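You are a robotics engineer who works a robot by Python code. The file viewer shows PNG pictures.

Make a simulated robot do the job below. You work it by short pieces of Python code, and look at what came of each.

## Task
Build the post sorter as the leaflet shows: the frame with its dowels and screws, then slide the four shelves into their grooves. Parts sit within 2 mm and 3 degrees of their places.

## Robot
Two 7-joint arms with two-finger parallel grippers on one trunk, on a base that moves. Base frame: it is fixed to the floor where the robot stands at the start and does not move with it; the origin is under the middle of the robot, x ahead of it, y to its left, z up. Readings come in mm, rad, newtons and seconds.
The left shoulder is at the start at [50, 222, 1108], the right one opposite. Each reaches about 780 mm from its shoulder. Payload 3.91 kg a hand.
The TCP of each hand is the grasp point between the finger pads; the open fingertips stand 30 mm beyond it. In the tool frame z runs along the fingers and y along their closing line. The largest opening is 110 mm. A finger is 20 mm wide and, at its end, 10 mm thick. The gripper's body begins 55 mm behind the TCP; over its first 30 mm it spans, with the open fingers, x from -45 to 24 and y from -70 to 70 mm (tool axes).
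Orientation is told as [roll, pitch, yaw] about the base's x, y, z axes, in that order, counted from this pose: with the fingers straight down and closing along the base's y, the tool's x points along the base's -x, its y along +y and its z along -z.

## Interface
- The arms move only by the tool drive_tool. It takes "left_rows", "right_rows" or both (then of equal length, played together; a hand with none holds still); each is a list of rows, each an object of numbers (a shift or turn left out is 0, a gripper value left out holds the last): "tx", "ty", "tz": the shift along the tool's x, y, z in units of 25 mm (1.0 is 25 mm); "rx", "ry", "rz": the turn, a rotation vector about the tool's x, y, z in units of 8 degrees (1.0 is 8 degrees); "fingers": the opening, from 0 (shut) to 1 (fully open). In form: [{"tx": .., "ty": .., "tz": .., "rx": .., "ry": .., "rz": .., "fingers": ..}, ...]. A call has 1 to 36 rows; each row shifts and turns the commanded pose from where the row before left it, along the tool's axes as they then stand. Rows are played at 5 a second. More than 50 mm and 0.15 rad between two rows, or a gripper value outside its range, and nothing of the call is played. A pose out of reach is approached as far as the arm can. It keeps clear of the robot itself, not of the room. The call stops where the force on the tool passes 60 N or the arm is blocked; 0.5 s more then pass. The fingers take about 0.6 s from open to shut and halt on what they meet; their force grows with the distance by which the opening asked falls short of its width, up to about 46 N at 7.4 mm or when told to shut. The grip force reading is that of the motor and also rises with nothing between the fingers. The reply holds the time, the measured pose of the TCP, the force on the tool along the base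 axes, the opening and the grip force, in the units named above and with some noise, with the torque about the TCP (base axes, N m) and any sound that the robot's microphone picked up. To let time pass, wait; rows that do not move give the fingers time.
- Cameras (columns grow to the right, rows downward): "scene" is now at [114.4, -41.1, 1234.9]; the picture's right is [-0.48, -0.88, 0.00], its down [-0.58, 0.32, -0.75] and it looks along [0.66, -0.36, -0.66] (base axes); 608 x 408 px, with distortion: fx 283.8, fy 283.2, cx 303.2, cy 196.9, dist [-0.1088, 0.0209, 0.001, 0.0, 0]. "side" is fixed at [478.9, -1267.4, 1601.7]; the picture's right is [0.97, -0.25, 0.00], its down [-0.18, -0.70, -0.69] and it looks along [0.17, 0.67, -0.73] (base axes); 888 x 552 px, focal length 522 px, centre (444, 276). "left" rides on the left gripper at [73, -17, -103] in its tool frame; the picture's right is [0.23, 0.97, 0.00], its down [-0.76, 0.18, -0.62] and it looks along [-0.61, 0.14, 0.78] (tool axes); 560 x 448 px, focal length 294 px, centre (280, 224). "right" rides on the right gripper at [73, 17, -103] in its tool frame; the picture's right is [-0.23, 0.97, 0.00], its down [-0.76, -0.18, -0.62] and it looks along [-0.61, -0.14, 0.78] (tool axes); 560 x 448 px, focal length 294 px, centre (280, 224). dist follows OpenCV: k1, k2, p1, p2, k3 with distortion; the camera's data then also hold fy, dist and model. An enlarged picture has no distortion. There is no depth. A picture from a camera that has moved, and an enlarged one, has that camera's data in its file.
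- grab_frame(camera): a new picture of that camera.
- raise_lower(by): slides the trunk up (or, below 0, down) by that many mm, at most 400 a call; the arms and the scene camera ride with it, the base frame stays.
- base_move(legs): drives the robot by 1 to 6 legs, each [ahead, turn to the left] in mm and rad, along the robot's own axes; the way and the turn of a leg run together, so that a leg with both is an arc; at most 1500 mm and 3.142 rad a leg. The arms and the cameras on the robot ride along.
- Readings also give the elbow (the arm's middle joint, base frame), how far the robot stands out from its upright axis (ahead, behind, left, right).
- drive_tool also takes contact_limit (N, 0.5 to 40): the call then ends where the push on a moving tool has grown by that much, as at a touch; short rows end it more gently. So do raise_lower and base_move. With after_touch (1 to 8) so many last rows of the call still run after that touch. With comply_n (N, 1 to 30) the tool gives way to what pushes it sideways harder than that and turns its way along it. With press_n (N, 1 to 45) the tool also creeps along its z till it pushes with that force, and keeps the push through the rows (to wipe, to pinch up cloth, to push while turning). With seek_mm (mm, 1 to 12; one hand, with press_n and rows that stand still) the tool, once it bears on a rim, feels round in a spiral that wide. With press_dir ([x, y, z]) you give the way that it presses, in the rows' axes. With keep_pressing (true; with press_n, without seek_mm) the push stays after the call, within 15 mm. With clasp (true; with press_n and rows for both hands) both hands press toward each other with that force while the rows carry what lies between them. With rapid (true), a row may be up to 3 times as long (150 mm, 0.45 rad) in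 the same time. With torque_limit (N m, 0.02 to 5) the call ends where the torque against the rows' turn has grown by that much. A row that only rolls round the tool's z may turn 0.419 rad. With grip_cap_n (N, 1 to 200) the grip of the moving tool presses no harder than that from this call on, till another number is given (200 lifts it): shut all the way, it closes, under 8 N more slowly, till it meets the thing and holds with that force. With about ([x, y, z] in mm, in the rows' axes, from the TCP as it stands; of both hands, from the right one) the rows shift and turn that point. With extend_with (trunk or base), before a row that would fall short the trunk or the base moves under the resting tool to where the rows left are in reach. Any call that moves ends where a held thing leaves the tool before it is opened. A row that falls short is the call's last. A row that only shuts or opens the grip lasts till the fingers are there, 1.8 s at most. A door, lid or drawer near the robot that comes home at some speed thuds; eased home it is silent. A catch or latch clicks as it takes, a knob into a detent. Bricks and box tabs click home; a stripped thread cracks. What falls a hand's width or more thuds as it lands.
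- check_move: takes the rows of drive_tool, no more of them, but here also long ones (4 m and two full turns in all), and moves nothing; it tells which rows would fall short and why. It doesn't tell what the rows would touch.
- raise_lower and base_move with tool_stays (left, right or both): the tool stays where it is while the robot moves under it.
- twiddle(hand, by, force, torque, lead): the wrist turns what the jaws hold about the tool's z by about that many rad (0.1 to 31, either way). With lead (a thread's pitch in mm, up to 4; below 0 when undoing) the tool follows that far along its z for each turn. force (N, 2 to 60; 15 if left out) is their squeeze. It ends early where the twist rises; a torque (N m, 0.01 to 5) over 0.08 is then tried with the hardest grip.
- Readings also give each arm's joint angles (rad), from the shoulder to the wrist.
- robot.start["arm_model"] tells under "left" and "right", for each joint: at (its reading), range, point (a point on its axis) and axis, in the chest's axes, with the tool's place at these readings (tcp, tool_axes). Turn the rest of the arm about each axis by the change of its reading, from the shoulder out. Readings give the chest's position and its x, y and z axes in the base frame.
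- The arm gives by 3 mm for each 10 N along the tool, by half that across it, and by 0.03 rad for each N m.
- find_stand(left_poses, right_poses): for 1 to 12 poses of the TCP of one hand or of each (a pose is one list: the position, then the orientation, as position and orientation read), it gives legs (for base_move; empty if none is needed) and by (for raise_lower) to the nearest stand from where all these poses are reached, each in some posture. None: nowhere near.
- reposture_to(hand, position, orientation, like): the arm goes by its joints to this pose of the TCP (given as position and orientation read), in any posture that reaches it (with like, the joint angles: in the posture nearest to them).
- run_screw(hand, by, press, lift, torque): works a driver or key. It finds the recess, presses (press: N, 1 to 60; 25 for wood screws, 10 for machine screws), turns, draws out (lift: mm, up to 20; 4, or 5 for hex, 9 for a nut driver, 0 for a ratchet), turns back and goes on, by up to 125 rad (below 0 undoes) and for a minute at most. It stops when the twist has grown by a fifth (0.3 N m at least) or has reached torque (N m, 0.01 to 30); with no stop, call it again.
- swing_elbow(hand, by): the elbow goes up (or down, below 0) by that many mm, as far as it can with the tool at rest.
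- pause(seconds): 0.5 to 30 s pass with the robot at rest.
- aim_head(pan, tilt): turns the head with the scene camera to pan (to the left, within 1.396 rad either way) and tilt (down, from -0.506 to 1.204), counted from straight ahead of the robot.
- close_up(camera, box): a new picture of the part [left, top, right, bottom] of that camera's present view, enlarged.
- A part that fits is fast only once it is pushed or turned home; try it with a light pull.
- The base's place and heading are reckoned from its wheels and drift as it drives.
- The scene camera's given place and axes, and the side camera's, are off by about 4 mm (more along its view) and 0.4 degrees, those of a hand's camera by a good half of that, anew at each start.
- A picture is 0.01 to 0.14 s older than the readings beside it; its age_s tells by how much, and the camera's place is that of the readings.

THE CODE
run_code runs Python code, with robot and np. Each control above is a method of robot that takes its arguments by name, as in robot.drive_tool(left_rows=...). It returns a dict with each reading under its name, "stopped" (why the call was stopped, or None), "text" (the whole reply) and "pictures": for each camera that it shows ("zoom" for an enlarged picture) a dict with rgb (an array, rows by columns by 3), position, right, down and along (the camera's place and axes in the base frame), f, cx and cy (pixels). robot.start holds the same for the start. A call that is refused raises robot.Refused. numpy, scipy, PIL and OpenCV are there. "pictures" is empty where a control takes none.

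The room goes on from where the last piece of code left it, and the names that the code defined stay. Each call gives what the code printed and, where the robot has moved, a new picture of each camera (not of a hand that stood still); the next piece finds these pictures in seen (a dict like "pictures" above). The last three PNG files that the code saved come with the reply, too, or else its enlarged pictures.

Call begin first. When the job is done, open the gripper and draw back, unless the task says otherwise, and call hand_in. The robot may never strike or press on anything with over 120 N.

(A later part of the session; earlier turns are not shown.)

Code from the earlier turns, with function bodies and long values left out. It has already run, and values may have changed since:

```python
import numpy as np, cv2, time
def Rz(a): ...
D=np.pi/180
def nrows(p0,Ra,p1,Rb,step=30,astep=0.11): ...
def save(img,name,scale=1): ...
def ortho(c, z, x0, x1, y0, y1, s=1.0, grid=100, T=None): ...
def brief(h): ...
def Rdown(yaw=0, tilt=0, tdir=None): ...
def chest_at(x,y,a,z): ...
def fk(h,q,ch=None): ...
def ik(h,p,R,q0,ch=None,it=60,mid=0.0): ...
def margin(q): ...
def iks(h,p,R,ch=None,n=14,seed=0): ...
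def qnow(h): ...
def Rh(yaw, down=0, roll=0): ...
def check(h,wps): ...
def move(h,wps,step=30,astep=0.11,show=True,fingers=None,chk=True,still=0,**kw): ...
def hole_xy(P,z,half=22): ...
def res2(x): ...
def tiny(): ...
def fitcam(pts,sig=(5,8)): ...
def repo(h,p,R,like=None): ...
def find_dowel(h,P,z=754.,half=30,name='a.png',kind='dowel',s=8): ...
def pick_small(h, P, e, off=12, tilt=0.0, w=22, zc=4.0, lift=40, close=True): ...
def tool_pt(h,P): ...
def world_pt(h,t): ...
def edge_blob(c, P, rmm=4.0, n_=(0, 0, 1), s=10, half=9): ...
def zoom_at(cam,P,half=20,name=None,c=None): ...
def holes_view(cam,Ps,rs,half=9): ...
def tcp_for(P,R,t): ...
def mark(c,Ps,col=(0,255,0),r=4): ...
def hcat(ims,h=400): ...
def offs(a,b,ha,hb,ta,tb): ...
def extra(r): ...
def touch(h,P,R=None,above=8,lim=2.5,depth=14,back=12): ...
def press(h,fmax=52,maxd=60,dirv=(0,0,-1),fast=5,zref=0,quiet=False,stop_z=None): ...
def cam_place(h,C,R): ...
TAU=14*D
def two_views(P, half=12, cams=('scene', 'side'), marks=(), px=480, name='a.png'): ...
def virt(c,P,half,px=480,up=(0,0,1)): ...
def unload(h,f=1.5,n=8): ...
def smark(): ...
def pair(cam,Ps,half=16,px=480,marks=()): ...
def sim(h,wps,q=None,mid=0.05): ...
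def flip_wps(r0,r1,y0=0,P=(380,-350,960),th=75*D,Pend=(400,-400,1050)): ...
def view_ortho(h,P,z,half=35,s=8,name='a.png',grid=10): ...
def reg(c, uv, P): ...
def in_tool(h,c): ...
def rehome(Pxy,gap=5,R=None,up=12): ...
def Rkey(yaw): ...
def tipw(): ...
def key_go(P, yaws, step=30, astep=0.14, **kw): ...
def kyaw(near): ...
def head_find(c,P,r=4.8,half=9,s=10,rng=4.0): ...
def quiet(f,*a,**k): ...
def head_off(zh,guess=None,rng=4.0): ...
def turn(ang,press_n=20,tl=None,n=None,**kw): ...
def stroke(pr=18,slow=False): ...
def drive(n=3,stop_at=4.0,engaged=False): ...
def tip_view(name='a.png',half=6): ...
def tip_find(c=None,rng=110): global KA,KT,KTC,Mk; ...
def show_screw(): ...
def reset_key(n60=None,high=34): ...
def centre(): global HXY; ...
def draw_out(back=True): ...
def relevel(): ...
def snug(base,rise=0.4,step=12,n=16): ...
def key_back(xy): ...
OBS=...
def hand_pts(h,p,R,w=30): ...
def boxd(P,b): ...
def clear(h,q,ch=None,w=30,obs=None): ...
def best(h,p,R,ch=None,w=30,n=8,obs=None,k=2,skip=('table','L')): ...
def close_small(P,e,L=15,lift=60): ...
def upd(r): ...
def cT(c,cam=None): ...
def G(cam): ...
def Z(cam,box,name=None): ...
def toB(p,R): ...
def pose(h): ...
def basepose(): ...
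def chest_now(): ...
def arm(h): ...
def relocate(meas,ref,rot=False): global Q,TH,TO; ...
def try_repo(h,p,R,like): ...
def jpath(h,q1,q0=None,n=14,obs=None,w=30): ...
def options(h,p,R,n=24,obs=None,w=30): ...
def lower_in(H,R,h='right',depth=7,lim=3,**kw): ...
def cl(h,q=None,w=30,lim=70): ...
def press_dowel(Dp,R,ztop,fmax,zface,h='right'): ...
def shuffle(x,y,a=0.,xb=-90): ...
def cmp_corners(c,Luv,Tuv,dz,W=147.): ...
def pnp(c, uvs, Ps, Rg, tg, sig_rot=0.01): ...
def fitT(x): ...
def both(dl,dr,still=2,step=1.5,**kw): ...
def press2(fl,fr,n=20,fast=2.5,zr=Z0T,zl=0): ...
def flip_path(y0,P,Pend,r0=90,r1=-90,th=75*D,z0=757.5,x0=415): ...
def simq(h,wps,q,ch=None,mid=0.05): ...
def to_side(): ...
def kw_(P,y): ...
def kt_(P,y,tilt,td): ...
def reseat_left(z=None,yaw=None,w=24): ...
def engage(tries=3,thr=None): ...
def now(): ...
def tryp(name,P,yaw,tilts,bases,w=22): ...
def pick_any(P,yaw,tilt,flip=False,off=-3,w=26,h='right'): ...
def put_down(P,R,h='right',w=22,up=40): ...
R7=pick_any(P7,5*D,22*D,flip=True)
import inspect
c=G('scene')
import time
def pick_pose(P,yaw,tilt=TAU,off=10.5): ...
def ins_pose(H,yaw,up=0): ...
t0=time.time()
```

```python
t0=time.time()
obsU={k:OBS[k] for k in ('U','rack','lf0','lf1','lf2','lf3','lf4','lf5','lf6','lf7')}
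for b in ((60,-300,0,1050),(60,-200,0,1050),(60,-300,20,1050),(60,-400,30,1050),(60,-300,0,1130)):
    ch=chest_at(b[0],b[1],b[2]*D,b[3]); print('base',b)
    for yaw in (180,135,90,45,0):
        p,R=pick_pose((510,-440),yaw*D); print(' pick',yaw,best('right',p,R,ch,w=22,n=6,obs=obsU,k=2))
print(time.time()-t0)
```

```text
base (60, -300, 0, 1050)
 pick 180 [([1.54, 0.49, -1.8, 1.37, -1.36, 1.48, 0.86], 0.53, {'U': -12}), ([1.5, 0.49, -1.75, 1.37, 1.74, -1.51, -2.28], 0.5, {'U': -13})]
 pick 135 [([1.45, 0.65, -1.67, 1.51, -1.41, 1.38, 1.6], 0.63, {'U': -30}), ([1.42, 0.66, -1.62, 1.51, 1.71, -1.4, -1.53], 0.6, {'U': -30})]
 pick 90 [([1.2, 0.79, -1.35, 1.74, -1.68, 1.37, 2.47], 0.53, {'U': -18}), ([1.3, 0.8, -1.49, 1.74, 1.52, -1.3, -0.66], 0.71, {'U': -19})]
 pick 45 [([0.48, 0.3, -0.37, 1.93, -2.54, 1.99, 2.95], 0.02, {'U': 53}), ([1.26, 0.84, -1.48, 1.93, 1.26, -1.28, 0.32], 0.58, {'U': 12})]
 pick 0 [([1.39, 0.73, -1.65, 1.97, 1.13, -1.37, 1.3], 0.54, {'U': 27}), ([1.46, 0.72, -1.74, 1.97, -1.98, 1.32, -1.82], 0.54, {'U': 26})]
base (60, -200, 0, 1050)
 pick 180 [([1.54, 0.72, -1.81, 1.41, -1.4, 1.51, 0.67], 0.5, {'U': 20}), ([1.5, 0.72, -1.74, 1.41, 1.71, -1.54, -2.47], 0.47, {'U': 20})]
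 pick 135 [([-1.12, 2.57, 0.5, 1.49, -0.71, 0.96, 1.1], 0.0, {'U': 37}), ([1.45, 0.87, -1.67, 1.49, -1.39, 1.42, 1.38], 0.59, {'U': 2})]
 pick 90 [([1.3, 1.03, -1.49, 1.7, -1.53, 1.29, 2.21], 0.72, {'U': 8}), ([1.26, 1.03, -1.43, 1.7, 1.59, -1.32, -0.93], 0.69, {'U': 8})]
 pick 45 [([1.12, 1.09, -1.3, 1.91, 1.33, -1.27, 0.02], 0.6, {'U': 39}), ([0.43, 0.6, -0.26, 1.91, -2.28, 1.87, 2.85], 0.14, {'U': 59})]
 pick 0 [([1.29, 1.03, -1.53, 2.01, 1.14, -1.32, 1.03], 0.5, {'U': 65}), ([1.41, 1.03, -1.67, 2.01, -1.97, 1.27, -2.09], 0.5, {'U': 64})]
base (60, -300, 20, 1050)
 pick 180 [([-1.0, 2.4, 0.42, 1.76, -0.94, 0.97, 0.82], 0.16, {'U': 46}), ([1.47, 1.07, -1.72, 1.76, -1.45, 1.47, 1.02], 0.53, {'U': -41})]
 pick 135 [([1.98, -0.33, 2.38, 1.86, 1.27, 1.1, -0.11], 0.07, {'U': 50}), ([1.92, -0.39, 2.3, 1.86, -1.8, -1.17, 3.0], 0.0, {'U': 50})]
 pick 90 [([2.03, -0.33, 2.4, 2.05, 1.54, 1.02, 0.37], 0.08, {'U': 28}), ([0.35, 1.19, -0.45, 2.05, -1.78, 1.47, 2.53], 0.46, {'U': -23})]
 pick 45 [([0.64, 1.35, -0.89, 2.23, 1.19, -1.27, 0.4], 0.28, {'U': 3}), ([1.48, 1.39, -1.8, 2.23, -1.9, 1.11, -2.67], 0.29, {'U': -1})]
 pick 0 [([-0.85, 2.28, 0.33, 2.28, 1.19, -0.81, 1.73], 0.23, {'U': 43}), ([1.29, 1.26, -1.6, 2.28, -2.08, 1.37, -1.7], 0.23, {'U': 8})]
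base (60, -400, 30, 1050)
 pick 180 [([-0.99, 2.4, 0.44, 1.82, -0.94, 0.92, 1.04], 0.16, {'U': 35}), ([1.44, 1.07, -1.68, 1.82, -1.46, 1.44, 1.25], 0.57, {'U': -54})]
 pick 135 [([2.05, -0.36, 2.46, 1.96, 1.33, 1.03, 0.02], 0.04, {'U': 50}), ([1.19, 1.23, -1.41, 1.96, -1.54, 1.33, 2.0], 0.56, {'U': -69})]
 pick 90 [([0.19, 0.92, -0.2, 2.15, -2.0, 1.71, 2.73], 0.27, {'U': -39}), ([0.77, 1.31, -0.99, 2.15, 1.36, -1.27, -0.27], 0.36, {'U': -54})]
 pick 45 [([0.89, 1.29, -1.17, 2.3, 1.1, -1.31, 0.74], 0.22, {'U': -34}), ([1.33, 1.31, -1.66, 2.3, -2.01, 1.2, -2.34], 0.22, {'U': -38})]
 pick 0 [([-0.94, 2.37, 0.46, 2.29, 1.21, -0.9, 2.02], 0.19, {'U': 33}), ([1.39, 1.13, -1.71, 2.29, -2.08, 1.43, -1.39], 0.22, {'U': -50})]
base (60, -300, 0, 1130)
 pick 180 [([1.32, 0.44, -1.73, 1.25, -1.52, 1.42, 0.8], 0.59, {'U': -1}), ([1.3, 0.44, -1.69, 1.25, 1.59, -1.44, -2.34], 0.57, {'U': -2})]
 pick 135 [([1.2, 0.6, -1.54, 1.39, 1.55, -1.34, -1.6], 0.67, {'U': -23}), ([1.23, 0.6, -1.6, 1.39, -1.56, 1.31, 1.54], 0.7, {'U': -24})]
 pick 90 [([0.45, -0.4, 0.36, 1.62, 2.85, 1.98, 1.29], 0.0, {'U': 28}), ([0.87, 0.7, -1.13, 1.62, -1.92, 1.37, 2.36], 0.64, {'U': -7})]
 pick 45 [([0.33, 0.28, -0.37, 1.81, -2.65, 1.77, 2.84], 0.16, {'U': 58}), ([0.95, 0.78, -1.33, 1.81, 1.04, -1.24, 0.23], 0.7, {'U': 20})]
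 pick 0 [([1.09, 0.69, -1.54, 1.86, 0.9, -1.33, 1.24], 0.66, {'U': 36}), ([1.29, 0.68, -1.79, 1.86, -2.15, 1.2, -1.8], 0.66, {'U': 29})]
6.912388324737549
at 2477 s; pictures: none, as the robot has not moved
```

```python
print(np.round(R7,2))
for b in ((225,-450,84,1150),(225,-520,84,1150),(225,-400,84,1100)):
    ch=chest_at(b[0],b[1],b[2]*D,b[3]); print('base',b)
    for phi in (-5,175):
        R=Rz(phi*D)@R7; tcp=np.array([510,-60,750.])-30*R[:,2]+[0,0,4]
        print(' ',phi,best('right',tcp,R,ch,w=22,n=10,k=3))
```

```text
[[ 0.92  0.09  0.37]
 [ 0.08 -1.    0.03]
 [ 0.37  0.   -0.93]]
base (225, -450, 84, 1150)
  -5 [([1.27, 0.67, -1.83, 1.72, 1.06, -1.52, -0.49], 0.49, {'table': 0, 'lf0': 63, 'lf2': 77, 'lf5': 78, 'lf6': 71, 'lf7': 63}), ([1.1, 0.69, -1.6, 1.72, -2.19, 1.63, 2.58], 0.38, {'table': 0, 'lf0': 63, 'lf2': 77, 'lf4': 79, 'lf5': 69, 'lf6': 68, 'lf7': 68}), ([0.22, -0.24, 0.01, 1.72, -0.65, -1.86, -1.85], 0.15, {'table': 0, 'lf0': 63, 'lf2': 77})]
  175 [([0.91, 1.01, -1.32, 1.61, 1.59, -1.11, 1.93], 0.89, {'table': 0, 'lf0': 30, 'lf1': 17, 'lf2': 15, 'lf3': 19, 'lf4': 11, 'lf5': 3, 'lf6': 15, 'lf7': 31}), ([0.84, 1.0, -1.21, 1.61, -1.59, 1.16, -1.21], 0.85, {'table': 0, 'lf0': 30, 'lf1': 17, 'lf2': 15, 'lf3': 19, 'lf4': 9, 'lf5': 3, 'lf6': 16, 'lf7': 33}), ([0.72, 0.97, -1.04, 1.61, 1.48, -1.23, 1.93], 0.77, {'table': 0, 'lf0': 30, 'lf1': 17, 'lf2': 15, 'lf3': 19, 'lf4': 6, 'lf5': 3, 'lf6': 20, 'lf7': 36})]
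base (225, -520, 84, 1150)
  -5 [([1.28, 0.53, -1.77, 1.39, 1.11, -1.48, -0.68], 0.53, {'table': 0, 'lf0': 63, 'lf2': 77}), ([1.23, 0.53, -1.7, 1.39, -2.08, 1.52, 2.44], 0.49, {'table': 0, 'lf0': 63, 'lf2': 77}), ([0.46, -0.19, 0.0, 1.39, -0.57, -1.81, -1.74], 0.2, {'table': 0, 'lf0': 63, 'lf2': 77})]
  175 [([1.02, 0.81, -1.33, 1.27, -1.49, 1.19, -1.34], 0.82, {'table': 0, 'lf0': 30, 'lf1': 17, 'lf2': 15, 'lf3': 19, 'lf4': 13, 'lf5': 11, 'lf6': 27, 'lf7': 46}), ([1.0, 0.8, -1.3, 1.27, 1.62, -1.21, 1.81], 0.8, {'table': 0, 'lf0': 30, 'lf1': 17, 'lf2': 15, 'lf3': 19, 'lf4': 13, 'lf5': 11, 'lf6': 27, 'lf7': 47}), ([0.75, -0.28, 0.83, 1.27, -0.4, -1.92, 0.89], 0.09, {'table': 0, 'lf0': 30, 'lf1': 17, 'lf2': 15, 'lf3': 19, 'lf4': 16, 'lf5': 27, 'lf6': 46, 'lf7': 69})]
base (225, -400, 84, 1100)
  -5 [([0.13, -0.35, 0.03, 2.02, 2.34, 1.96, 1.08], 0.05, {'table': 0, 'lf0': 63, 'lf2': 77}), ([0.13, -0.34, 0.02, 2.02, -0.8, -1.97, -2.05], 0.04, {'table': 0, 'lf0': 63, 'lf2': 77}), ([1.44, 0.79, -1.92, 2.02, 1.14, -1.58, -0.35], 0.43, {'table': 0, 'lf0': 63, 'lf2': 77, 'lf4': 69, 'lf5': 51, 'lf6': 32, 'lf7': 19})]
  175 [([1.02, 1.22, -1.4, 1.91, -1.52, 1.1, -1.1], 0.61, {'table': 0, 'lf0': 30, 'lf1': 17, 'lf2': 15, 'lf3': 19, 'lf4': 5, 'lf5': -4, 'lf6': 4, 'lf7': 21}), ([0.99, 1.22, -1.37, 1.91, 1.62, -1.11, 2.05], 0.61, {'table': 0, 'lf0': 30, 'lf1': 17, 'lf2': 15, 'lf3': 19, 'lf4': 5, 'lf5': -4, 'lf6': 5, 'lf7': 21}), ([0.77, 1.19, -1.1, 1.91, -1.58, 1.2, -1.09], 0.61, {'table': 0, 'rack': 79, 'lf0': 30, 'lf1': 17, 'lf2': 15, 'lf3': 19, 'lf4': 1, 'lf5': -5, 'lf6': 8, 'lf7': 24})]
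at 2477 s; pictures: none, as the robot has not moved
```

```python
x0,y0,a0=basepose(); q=qnow('right'); print(np.round(fk('right',q)[2]))
for d in range(0,700,80):
    ch=chest_at(x0+2.5+d*np.cos(a0),y0+d*np.sin(a0),a0,1237); c_=clear('right',q,ch,w=10); print(d,np.round(ch[0]),{k:v for k,v in c_.items() if v<130})
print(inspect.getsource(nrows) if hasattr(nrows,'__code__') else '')
```

```text
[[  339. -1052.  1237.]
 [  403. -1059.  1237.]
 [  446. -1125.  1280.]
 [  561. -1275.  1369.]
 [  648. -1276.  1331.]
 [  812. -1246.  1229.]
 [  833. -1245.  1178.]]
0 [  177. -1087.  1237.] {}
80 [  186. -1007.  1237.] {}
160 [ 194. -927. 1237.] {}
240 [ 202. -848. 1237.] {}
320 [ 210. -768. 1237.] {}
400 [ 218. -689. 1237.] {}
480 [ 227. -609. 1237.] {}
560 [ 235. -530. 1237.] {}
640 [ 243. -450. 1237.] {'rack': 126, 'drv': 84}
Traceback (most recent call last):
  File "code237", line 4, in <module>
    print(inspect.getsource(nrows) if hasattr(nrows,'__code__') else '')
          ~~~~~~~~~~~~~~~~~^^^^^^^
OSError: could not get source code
at 2477 s; pictures: none, as the robot has not moved
```

```python
r=upd(robot.base_move(legs=[[0,0.035],[600,0]])); print(r['stopped'],np.round(basepose(),3),extra(r)); print(brief('right'))
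r=upd(robot.aim_head(pan=-0.7,tilt=0.75))
```

```text
None [ 214.13 -477.93    1.52] []
right p=[925.4, -597.6, 1054.5] z=[0.369, 0.055, -0.928] x=[0.918, 0.135, 0.373] F=[-1.2, 0.9, 0.5] T=[0.02, -0.02, 0.03] w=6.1 g=45.6
at 2481 s; pictures: scene, right, left, side
```

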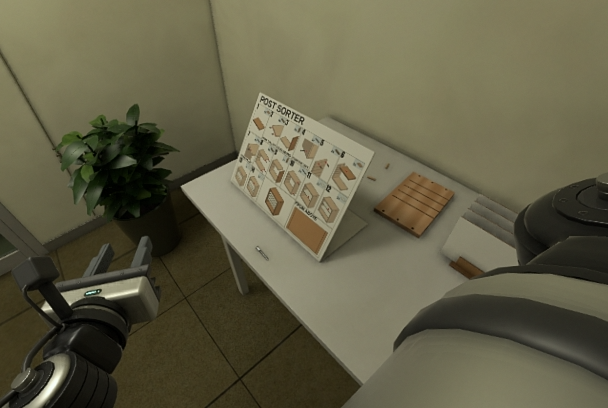

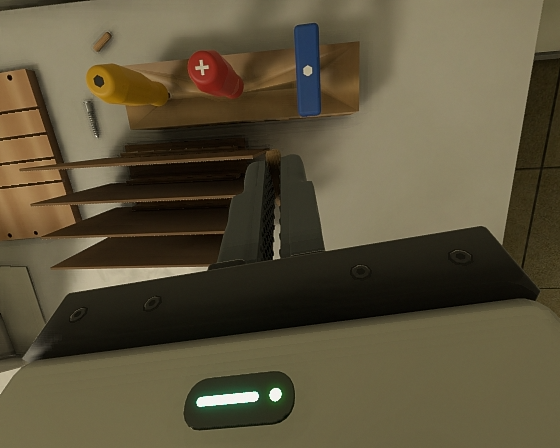

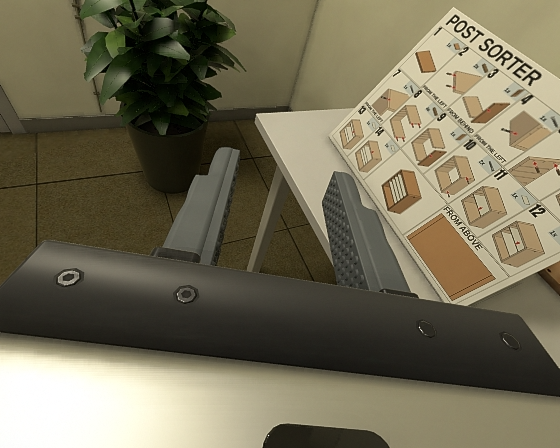

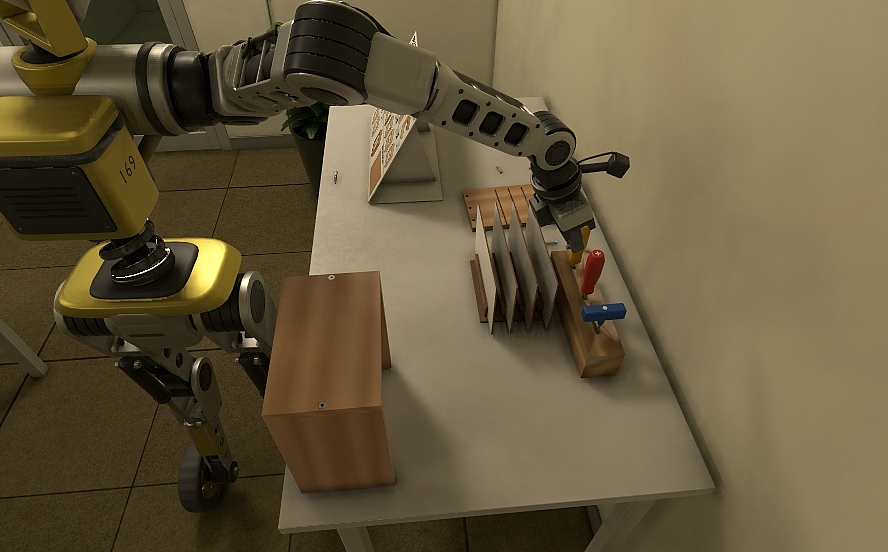

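```python
c,im,f=view_ortho('right',[1013,-619],883,half=30,s=8,name='a.png')
c=G('scene'); im=ortho(c,750,430,900,-400,100,1.6,50); save(im,'b.png')
c=G('right'); im=ortho(c,754,950,1160,-420,-240,4,20); save(im,'c.png')
```

```text
at 2481 s; pictures: a.png, b.png, c.png
```

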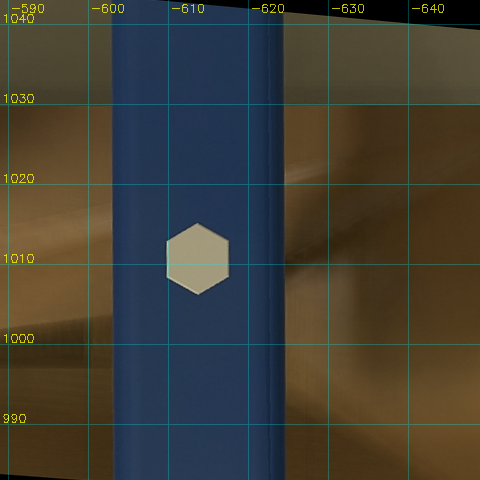

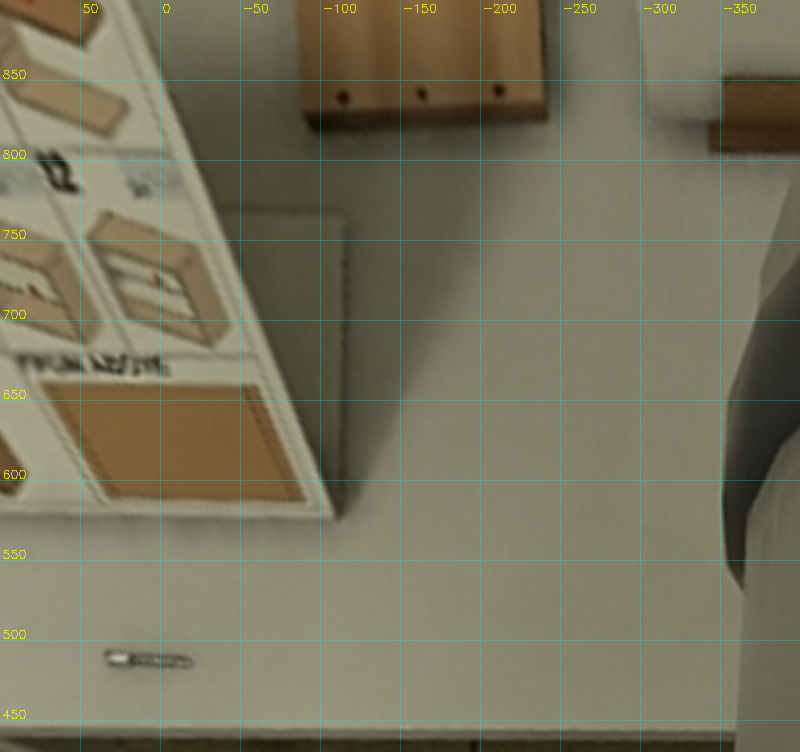

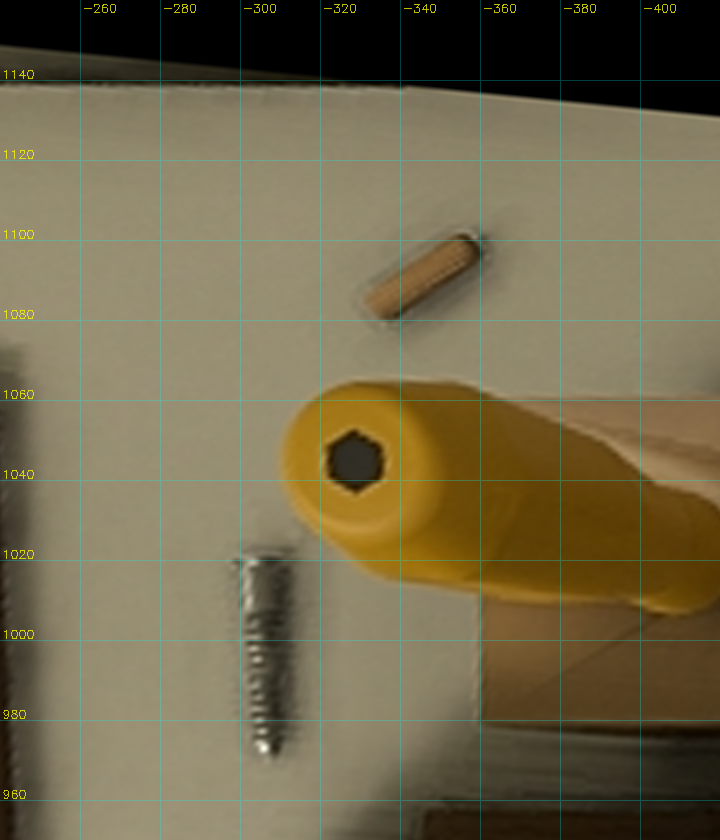

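```python
relocate([[1010.6,-613.6],[487+6,6]],[[1013.3,-619.3],[492,12]])
Rp=Rz(-5*D)@R7; print(np.round(pose('right')[1],2))
wps=[([900,-450,1090],Rp),([760,-300,1090],Rp),([600,-230,1020],Rp),([510,-120,930],Rp)]
q=qnow('right')
for w_ in wps:
    q=sim('right',[w_],q); print('   ',cl('right',q,lim=120))
print(check('right',wps)['text'])
```

```text
angle -0.33
shift [0.9 0.2] TO [-21.   -1.1   0. ] base [ 215.11 -477.35    1.52]
[[ 0.92  0.15  0.37]
 [ 0.14 -0.99  0.05]
 [ 0.37  0.   -0.93]]
[ 900 -450 1090] [ 0.1   2.53 -1.53  1.82 -0.32  0.35  0.24] 0.0 elbow [ 624. -472. 1468.]
    {}
[ 760 -300 1090] [ 0.83  2.24 -1.06  2.25 -1.69  1.26  1.73] 0.0 elbow [ 676. -573. 1359.]
    {}
[ 600 -230 1020] [ 0.31  1.5  -0.47  2.46 -1.99  1.81  2.42] 0.0 elbow [ 736. -430. 1215.]
    {'leaf': 114}
[ 510 -120  930] [ 1.19  0.94 -1.57  2.02 -2.1   1.73  2.63] 0.0 elbow [ 676. -275. 1165.]
    {'leaf': 103}
every row is in reach
at 2481 s; pictures: scene, side
```

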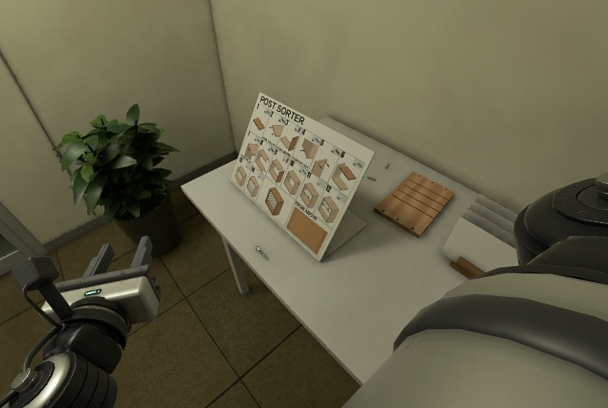

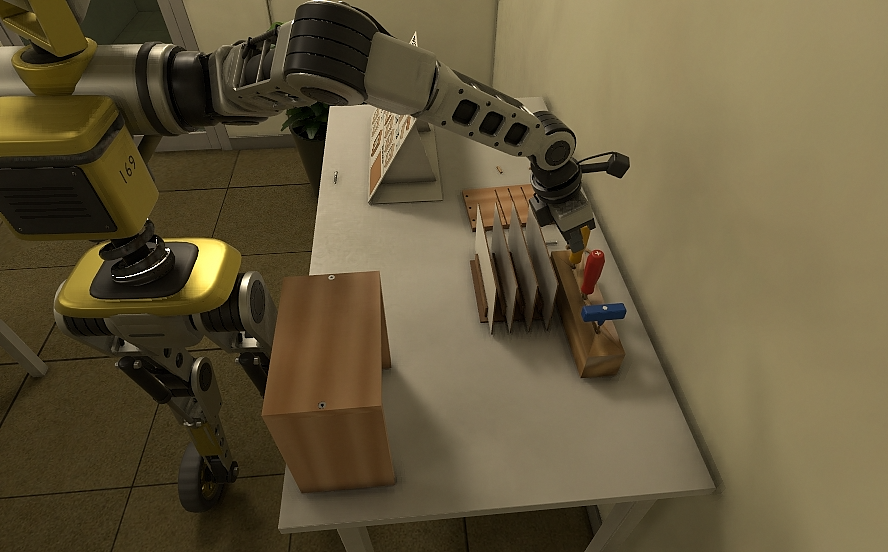

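```python
wps=[([900,-450,1090],Rp),([820,-260,1080],Rp),([630,-195,1000],Rp),([520,-130,930],Rp)]
move('right',wps,step=30); print(np.round(qnow('right'),2),cl('right',lim=120))
r=upd(robot.raise_lower(by=-80,tool_stays='right')); print(r['stopped'],brief('right'),np.round(qnow('right'),2),cl('right',lim=120),chest_now()[0])
```

```text
right p=[519.4, -130.3, 929.1] z=[0.376, 0.005, -0.926] x=[0.926, -0.002, 0.376] F=[0.5, -0.4, -0.3] T=[0.02, 0.04, 0.03] w=6.1 g=45.9
[-1.17  2.48  0.55  2.05 -1.78  1.12  2.87] {'leaf': 94}
None right p=[520.2, -130.8, 929.9] z=[0.376, 0.005, -0.926] x=[0.926, -0.002, 0.376] F=[0.4, 0.4, 0.5] T=[-0.0, 0.01, -0.01] w=6.1 g=46.2 [-0.92  2.42  0.57  2.15 -1.6   1.24  2.74] {'leaf': 96} [ 213.45 -478.27 1158.7 ]
at 2489 s; pictures: scene, right, left, side
```

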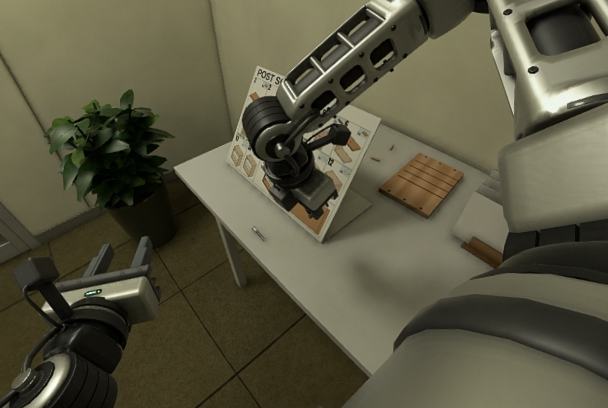

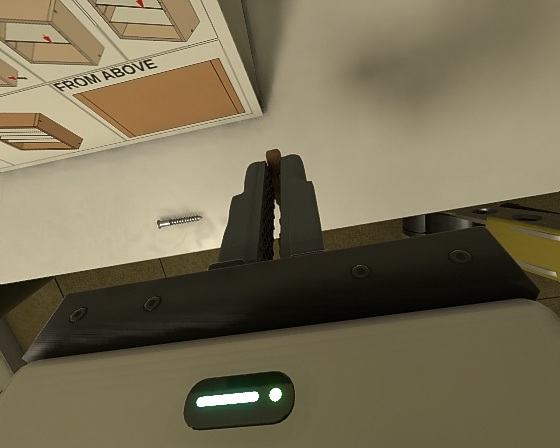

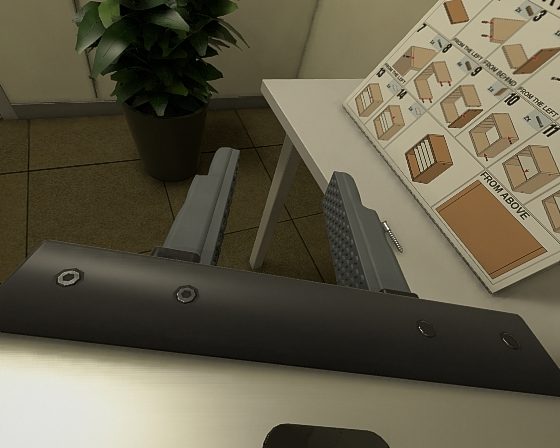

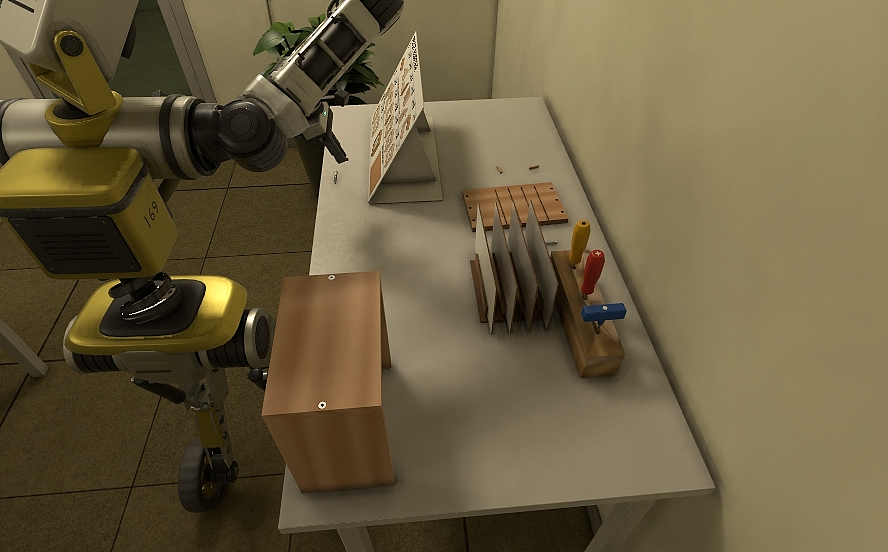

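```python
move('right',[([500,-75,850],Rp)],step=20); print(np.round(qnow('right'),2),cl('right',lim=120))
put_down([510,-70],Rp,up=60)
P7=find_dowel('right',[510,-70])
```

```text
CHECK: right hand would fall short: row 1 (row 1: joint 1, 2 at its end (1 is at the shoulder); short by 22.0 mm and 0.0 rad; another posture of the arm reaches the last pose; with extend_with the robot looks for a place from which the rows are in reach)
Traceback (most recent call last):
  File "code242", line 1, in <module>
    move('right',[([500,-75,850],Rp)],step=20); print(np.round(qnow('right'),2),cl('right',lim=120))
    ~~~~^^^^^^^^^^^^^^^^^^^^^^^^^^^^^^^^^^^^^^
  File "code17", line 20, in move
    if chk!='warn': raise RuntimeError('not reachable')
                    ^^^^^^^^^^^^^^^^^^^^^^^^^^^^^^^^^^^
RuntimeError: not reachable
at 2489 s; pictures: scene, side
```

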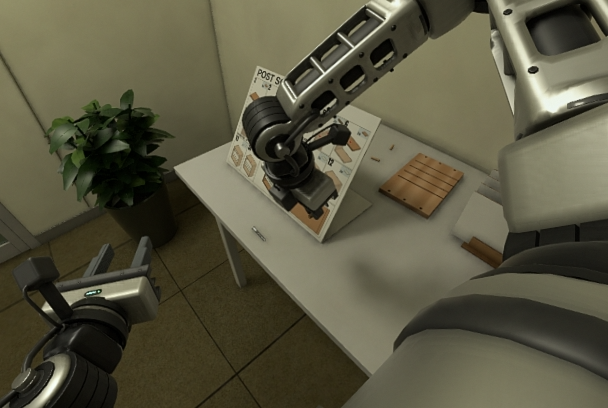

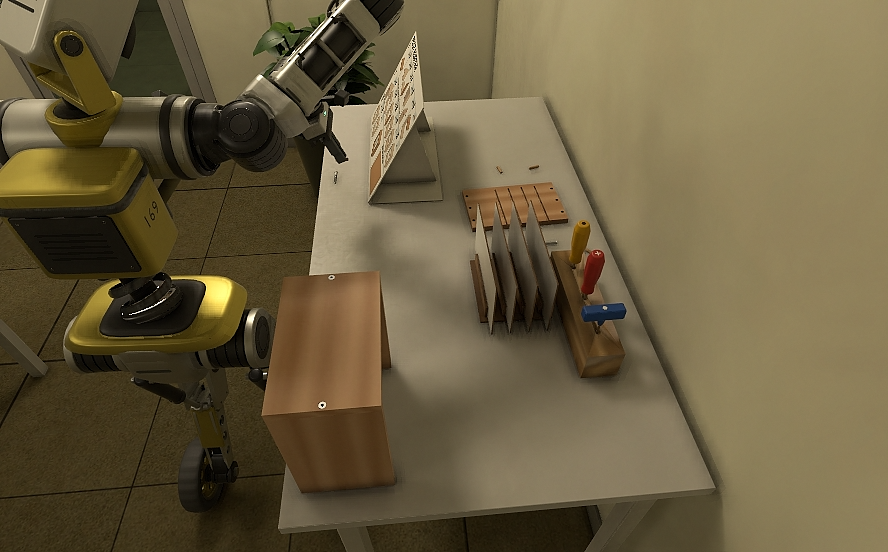

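```python
print(np.round(fk('right',qnow('right'))[2][3]))
r=upd(robot.swing_elbow(hand='right',by=-200)); print(r['stopped'],extra(r)); print(brief('right'),np.round(qnow('right'),2),np.round(fk('right',qnow('right'))[2][3]),cl('right',lim=120))
```

```text
[ 637. -257. 1285.]
None ['right hand out of reach, approached as far as the arm can: row 1']
right p=[520.7, -130.7, 929.5] z=[0.376, 0.005, -0.926] x=[0.926, -0.002, 0.376] F=[-0.1, -0.5, -0.2] T=[0.03, 0.01, 0.02] w=6.1 g=46.0 [-1.16  2.23  0.88  2.15 -1.72  1.48  2.71] [ 673. -268. 1226.] {'leaf': 95}
at 2490 s; pictures: scene, side
```

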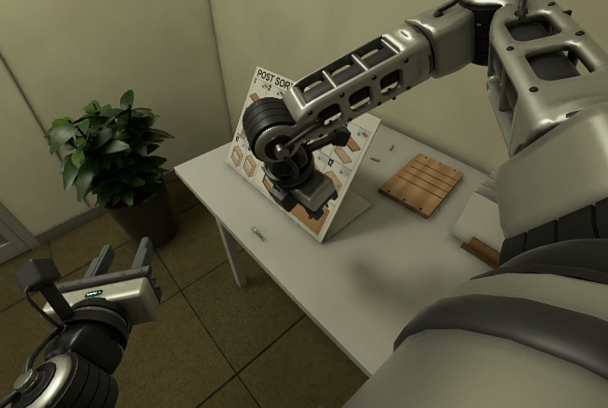

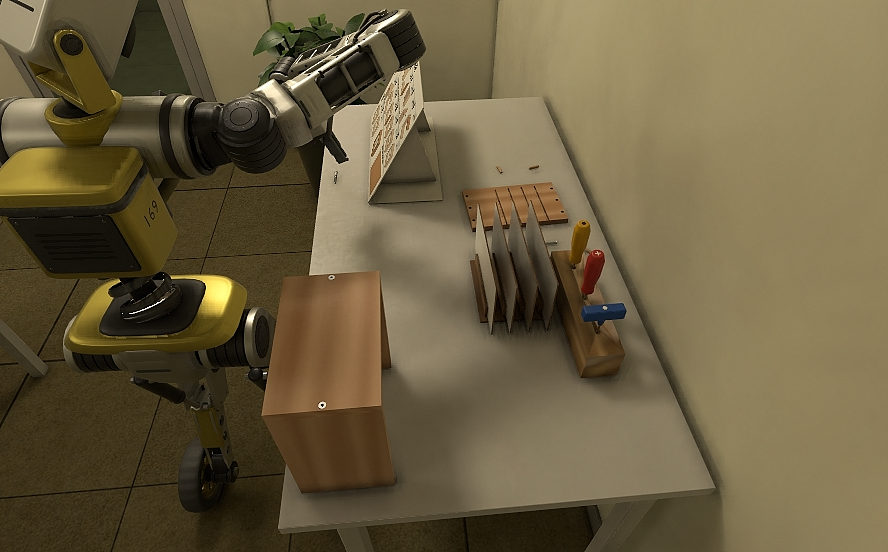

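```python
p,R=pose('right')
for pp in (p,np.array([600,-230,980.])):
    print(pp.round()); qs=options('right',pp,R,n=20)
```

```text
[ 521. -131.  929.]
[1.75, 0.99, -1.98, 2.15, 1.33, -1.64, -0.46] 0.36 [ 686. -277. 1183.] ({'lf2': 94, 'lf3': 74, 'lf4': 59, 'lf5': 56, 'lf6': 62, 'lf7': 81}, 172, -15)
[-0.94, 2.4, 0.59, 2.15, -1.62, 1.26, 2.74] 0.17 [ 642. -258. 1280.] ({'lf2': 94, 'lf3': 99}, 4, -2)
[-0.94, 2.4, 0.59, 2.15, 1.53, -1.25, -0.4] 0.16 [ 641. -258. 1281.] ({'lf2': 94, 'lf3': 99}, 242, -11)
[ 600. -230.  980.]
[-0.14, 1.99, -0.04, 2.48, -1.7, 1.43, 2.5] 0.03 [ 712. -419. 1277.] ({'lf2': 87, 'lf3': 71, 'lf4': 66, 'lf5': 77, 'lf6': 93}, 26, 0)
[-0.14, 2.07, -0.07, 2.48, 1.46, -1.35, -0.63] 0.03 [ 702. -414. 1297.] ({'lf2': 95, 'lf3': 89, 'lf4': 72, 'lf5': 75, 'lf6': 92}, 200, -6)
[1.6, 1.55, -1.61, 2.48, 1.3, -1.85, -0.73] 0.03 [ 737. -431. 1159.] ({'lf2': 95, 'lf3': 82, 'lf4': 53, 'lf5': 44, 'lf6': 41, 'lf7': 56}, 216, 0)
at 2490 s; pictures: none, as the robot has not moved
```

```python
p,R=pose('right')
for pp in (p,p+[0,0,30],p+[20,-30,30]):
    q1,e=ik('right',pp,R,np.array([1.6,0.99,-1.9,2.15,-1.85,1.64,2.68]),it=60,mid=0.05); print(pp.round(),np.round(q1,2),round(e,2),np.round(fk('right',q1)[2][3]),jpath('right',q1,w=10))
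```

```text
[ 521. -131.  929.] [ 1.68  1.01 -1.9   2.15 -1.83  1.69  2.67] 0.0 [ 689. -279. 1172.] ({'lf0': 93, 'lf1': 74, 'lf2': 72, 'lf3': 53, 'lf4': 35, 'lf5': 26, 'lf6': 27, 'lf7': 29}, 179, -38)
[ 521. -131.  959.] [ 1.84  1.   -1.97  2.17 -1.73  1.69  2.66] 0.0 [ 688. -281. 1199.] ({'lf1': 86, 'lf2': 75, 'lf3': 55, 'lf4': 37, 'lf5': 35, 'lf6': 30, 'lf7': 31}, 172, -21)
[ 541. -161.  959.] [ 1.85  1.13 -1.97  2.28 -1.77  1.72  2.64] 0.0 [ 707. -315. 1190.] ({'lf2': 77, 'lf3': 57, 'lf4': 40, 'lf5': 42, 'lf6': 40, 'lf7': 36}, 145, -10)
at 2490 s; pictures: none, as the robot has not moved
```

```python
R=Rp
seq=[([600,-230,980],[-0.14,1.99,-0.04,2.45,-1.7,1.43,2.5]),([600,-230,960],[0.3,1.5,-0.45,2.45,-2.0,1.8,2.4]),([570,-190,930],[1.0,1.15,-1.3,2.3,-2.0,1.75,2.5]),([520,-130,900],[1.4,0.95,-1.7,2.1,-1.95,1.7,2.6])]
q0=qnow('right'); SEQ=[]
for pp,lk in seq:
    q1,e=ik('right',np.array(pp,float),R,np.array(lk),it=60,mid=0.0); print(pp,np.round(q1,2),round(e,2),round(margin(q1),2),np.round(fk('right',q1)[2][3]),jpath('right',q1,q0=q0,w=10)); q0=q1; SEQ.append((pp,q1))
```

```text
[600, -230, 980] [-0.14  1.99 -0.04  2.48 -1.7   1.43  2.49] 0.15 0.04 [ 712. -418. 1277.] ({'lf2': 87, 'lf3': 74, 'lf4': 71, 'lf5': 82, 'lf6': 98}, 26, 0)
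[600, -230, 960] [ 0.36  1.52 -0.45  2.47 -1.92  1.84  2.41] 0.01 0.04 [ 736. -431. 1144.] ({}, 14, 0)
[570, -190, 930] [ 1.18  1.32 -1.37  2.35 -1.99  1.83  2.52] 0.22 0.16 [ 726. -367. 1127.] ({'lf2': 86, 'lf3': 81, 'lf4': 92}, 6, 0)
[520, -130, 900] [ 1.43  1.01 -1.71  2.12 -1.95  1.73  2.65] 0.0 0.28 [ 689. -281. 1131.] ({'lf1': 81, 'lf2': 74, 'lf3': 79, 'lf4': 92}, 3, 0)
at 2490 s; pictures: none, as the robot has not moved
```

```python
ok=True
for pp,q1 in SEQ:
    if not try_repo('right',np.array(pp,float),Rp,q1): ok=False; break
    print(cl('right',lim=90))
    if np.abs(qnow('right')-q1).max()>0.7: ok=False; print('other posture'); break
if ok:
    move('right',[([500,-75,850],Rp)],step=20); print(np.round(qnow('right'),2),cl('right',lim=120))
    put_down([510,-70],Rp,up=60)
    P7=find_dowel('right',[510,-70])
```

```text
right p=[598.9, -228.4, 979.7] z=[0.376, 0.004, -0.926] x=[0.926, -0.003, 0.376] F=[0.2, 0.5, -0.2] T=[-0.01, -0.03, 0.0] w=6.1 g=46.2 [-0.13  1.98 -0.03  2.48 -1.7   1.45  2.49]
{}
right p=[600.5, -230.0, 959.5] z=[0.373, 0.003, -0.928] x=[0.928, 0.004, 0.373] F=[0.7, -0.5, -0.4] T=[-0.0, 0.02, 0.03] w=6.1 g=46.2 [ 0.23  1.5  -0.33  2.47 -1.94  1.86  2.4 ]
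{}
right p=[570.4, -190.3, 928.9] z=[0.375, -0.003, -0.927] x=[0.927, -0.004, 0.375] F=[1.5, -0.2, -0.2] T=[0.01, -0.03, -0.01] w=6.1 g=46.2 [ 1.04  1.31 -1.24  2.34 -2.02  1.85  2.51]
{'leaf': 72}
right p=[519.9, -131.0, 899.9] z=[0.376, 0.002, -0.926] x=[0.926, 0.003, 0.376] F=[0.1, 0.4, -0.4] T=[0.02, -0.02, 0.0] w=6.1 g=45.6 [ 1.35  1.01 -1.65  2.12 -1.99  1.75  2.64]
{'leaf': 82}
right p=[498.9, -76.3, 851.8] z=[0.376, -0.007, -0.927] x=[0.927, -0.005, 0.376] F=[0.1, -0.4, 0.7] T=[0.01, 0.01, 0.04] w=6.1 g=46.0
[ 1.29  0.82 -1.65  1.83 -2.04  1.68  2.59] {'table': 70, 'leaf': 76}
right p=[500.5, -66.3, 841.5] z=[0.369, 0.003, -0.929] x=[0.929, -0.001, 0.369] F=[0.2, 0.4, 0.7] T=[-0.01, -0.01, 0.01] w=22.3 g=0.1
dowel [512.87 -67.03] dir 179.8 len 29.5 wid 7.8
at 2508 s; pictures: scene, right, side, a.png
```

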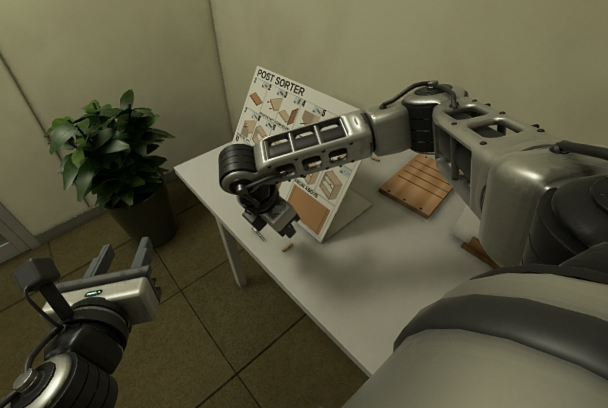

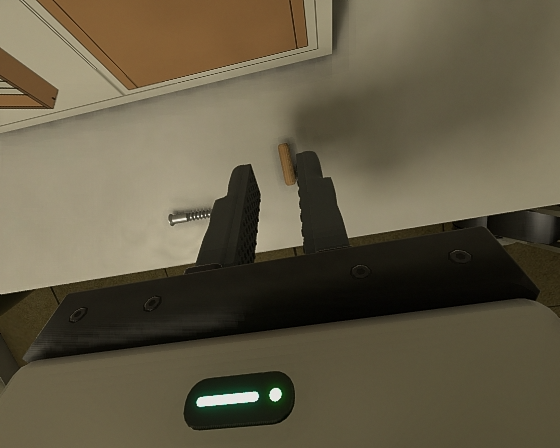

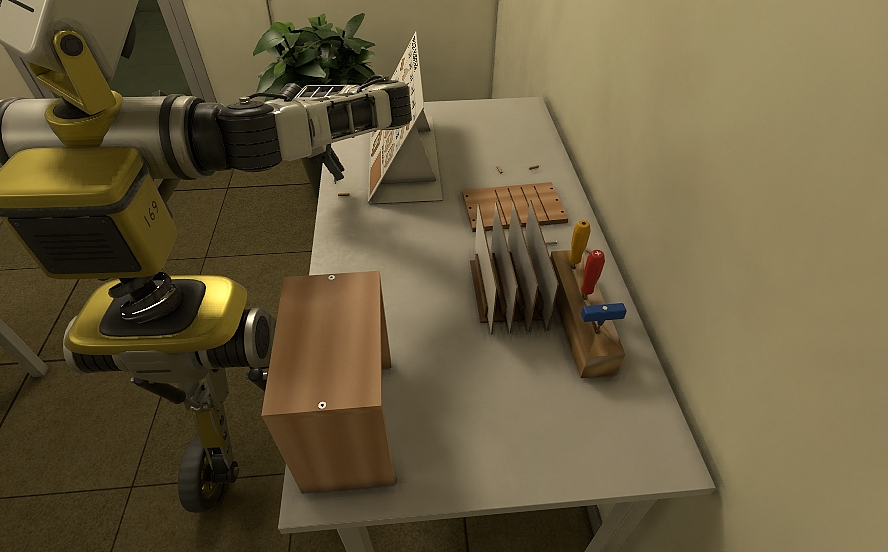

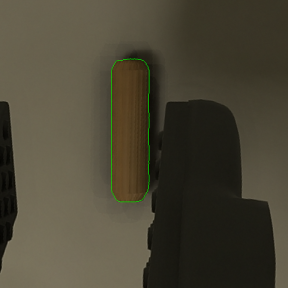

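```python
STG={'d7':P7[0].copy()}
def clr(h,q,ch,w,lim=80,skip=('table',)):
    c=clear(h,q,ch,w); lf=min(v for k,v in c.items() if k.startswith('lf'))
    c={k:v for k,v in c.items() if not k.startswith('lf') and k not in skip}; c['leaf']=lf
    return {k:v for k,v in c.items() if v<lim}
def simc(h,wps,q,ch,w=60):
    for p,R in wps:
        e,mg,qs=simq(h,[(p,R)],q,ch); q=qs[-1]; print(' ',np.round(p),q,e,mg,clr(h,q,ch,w),'elb',np.round(fk(h,q,ch)[2][3]))
    return q
for b in ((215,-477,87,1158),(222,-350,87,1158)):
    ch=chest_at(b[0],b[1],b[2]*D,b[3]); print(b)
    wps=[([640,-210,930],Rdown(180*D)),([900,-190,930],Rdown(180*D)),([920,-170,795],Rdown(180*D)),([910,-205,795],Rdown(180*D)),([760,-205,795],Rdown(180*D)),([640,-215,795],Rdown(175*D)),([620,-290,795],Rdown(135*D)),([600,-350,795],Rdown(90*D)),([540,-420,795],Rdown(90*D))]
    simc('right',wps,qnow('right'),ch)
```

```text
(215, -477, 87, 1158)
  [ 640 -210  930] [ 1.33  1.72 -1.5   2.18 -1.63  1.42  1.98] 0.0 0.33 {'leaf': 40} elb [ 735. -478. 1165.]
  [ 900 -190  930] [ 1.28  1.54 -1.41  1.07 -1.51  1.45  1.04] 0.0 0.46 {'rack': 78} elb [ 737. -426. 1153.]
  [ 920 -170  795] [ 1.    1.19 -1.48  0.5  -1.27  1.18  0.77] 0.0 0.47 {'rack': 63} elb [ 714. -343. 1090.]
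  [ 910 -205  795] [ 0.92  1.38 -1.48  0.82 -1.26  1.09  0.88] 0.0 0.78 {'rack': 30} elb [ 731. -392. 1113.]
  [ 760 -205  795] [ 0.88  1.59 -1.48  1.62 -1.59  0.96  1.56] 0.0 0.89 {'rack': 41, 'leaf': 20} elb [ 738. -442. 1150.]
  [ 640 -215  795] [ 0.83  1.56 -1.47  2.02 -1.89  1.01  2.15] 0.0 0.5 {'leaf': 33} elb [ 737. -436. 1144.]
  [ 620 -290  795] [ 1.01  1.73 -1.82  2.24 -2.07  0.91  2.98] 0.0 0.03 {} elb [ 735. -481. 1169.]
  [ 600 -350  795] [ 2.26  2.57 -2.57  2.39 -2.42  1.64  3.  ] 83.1 0.0 {'U': -79} elb [ 600. -625.  990.]
  [ 540 -420  795] [ 1.94  2.57 -2.57  2.51 -2.58  1.46  3.  ] 182.9 0.0 {'U': -21} elb [ 598. -669. 1054.]
(222, -350, 87, 1158)
  [ 640 -210  930] [ 1.17  2.22 -1.53  2.5  -1.65  1.21  1.82] 0.0 0.01 {'leaf': 40} elb [ 687. -475. 1223.]
  [ 900 -190  930] [ 1.12  1.94 -1.47  1.42 -1.35  1.28  0.97] 0.0 0.16 {'rack': 79} elb [ 727. -406. 1199.]
  [ 920 -170  795] [ 0.98  1.62 -1.76  1.07 -1.1   0.92  0.8 ] 0.0 0.71 {'rack': 67} elb [ 744. -325. 1152.]
  [ 910 -205  795] [ 0.9   1.72 -1.77  1.2  -1.07  0.84  0.79] 0.0 0.8 {'rack': 28} elb [ 742. -349. 1170.]
  [ 760 -205  795] [ 0.74  1.9  -1.66  1.9  -1.6   0.66  1.52] 0.0 0.61 {'rack': 40, 'leaf': 24} elb [ 731. -380. 1214.]
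  [ 640 -215  795] [ 0.71  1.87 -1.7   2.3  -2.16  0.73  2.29] 0.0 0.22 {'leaf': 32} elb [ 734. -374. 1209.]
  [ 620 -290  795] [ 1.29  2.18 -2.34  2.41 -2.34  0.83  2.78] 0.0 0.1 {} elb [ 690. -481. 1189.]
  [ 600 -350  795] [ 1.51  2.57 -2.5   2.46 -2.38  0.98  3.  ] 81.1 0.0 {} elb [ 605. -565. 1157.]
  [ 540 -420  795] [ 1.35  2.57 -2.57  2.51 -2.74  0.79  3.  ] 249.3 0.0 {} elb [ 604. -562. 1195.]
at 2508 s; pictures: none, as the robot has not moved
```

```python
wps=[([520,-150,900],Rp),([610,-230,950],Rdown(180*D)),([640,-240,960],Rdown(270*D)),([680,-240,970],Rdown(0)),([880,-190,930],Rdown(0))]
simc('right',wps,qnow('right'),None,w=22)
move('right',wps,step=30,astep=0.14,fingers=70/110); print(np.round(qnow('right'),2),cl('right',w=70))
c=G('right'); im=ortho(c,764.8,780,1120,-330,-50,3,20); save(im,'a.png')
```

```text
[ 520 -150  900] [ 1.42  1.06 -1.72  2.2  -1.96  1.74  2.69] 0.0 0.27 {} elb [ 695. -292. 1132.]
  [ 610 -230  950] [ 1.49  1.76 -1.57  2.31 -1.62  1.5   2.07] 0.0 0.18 {'leaf': 77} elb [ 731. -491. 1162.]
  [ 640 -240  960] [ 1.29  1.85 -1.38  2.27 -1.56  1.47  0.37] 0.0 0.21 {'leaf': 60} elb [ 725. -514. 1181.]
  [ 680 -240  970] [ 1.13  1.9  -1.23  2.15 -1.5   1.43 -1.36] 0.0 0.26 {'leaf': 56} elb [ 721. -522. 1199.]
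  [ 880 -190  930] [ 1.05  1.58 -1.2   1.18 -1.51  1.44 -2.03] 0.0 0.52 {'leaf': 63} elb [ 736. -438. 1158.]
right p=[880.2, -192.4, 929.5] z=[-0.001, -0.001, -1.0] x=[-1.0, -0.005, 0.001] F=[0.0, 0.0, 0.9] T=[-0.04, 0.01, 0.01] w=70.1 g=0.1
[ 1.27  1.58 -1.4   1.18 -1.52  1.45 -2.03] {'rack': 67, 'leaf': 64}
at 2517 s; pictures: scene, right, side, a.png
```

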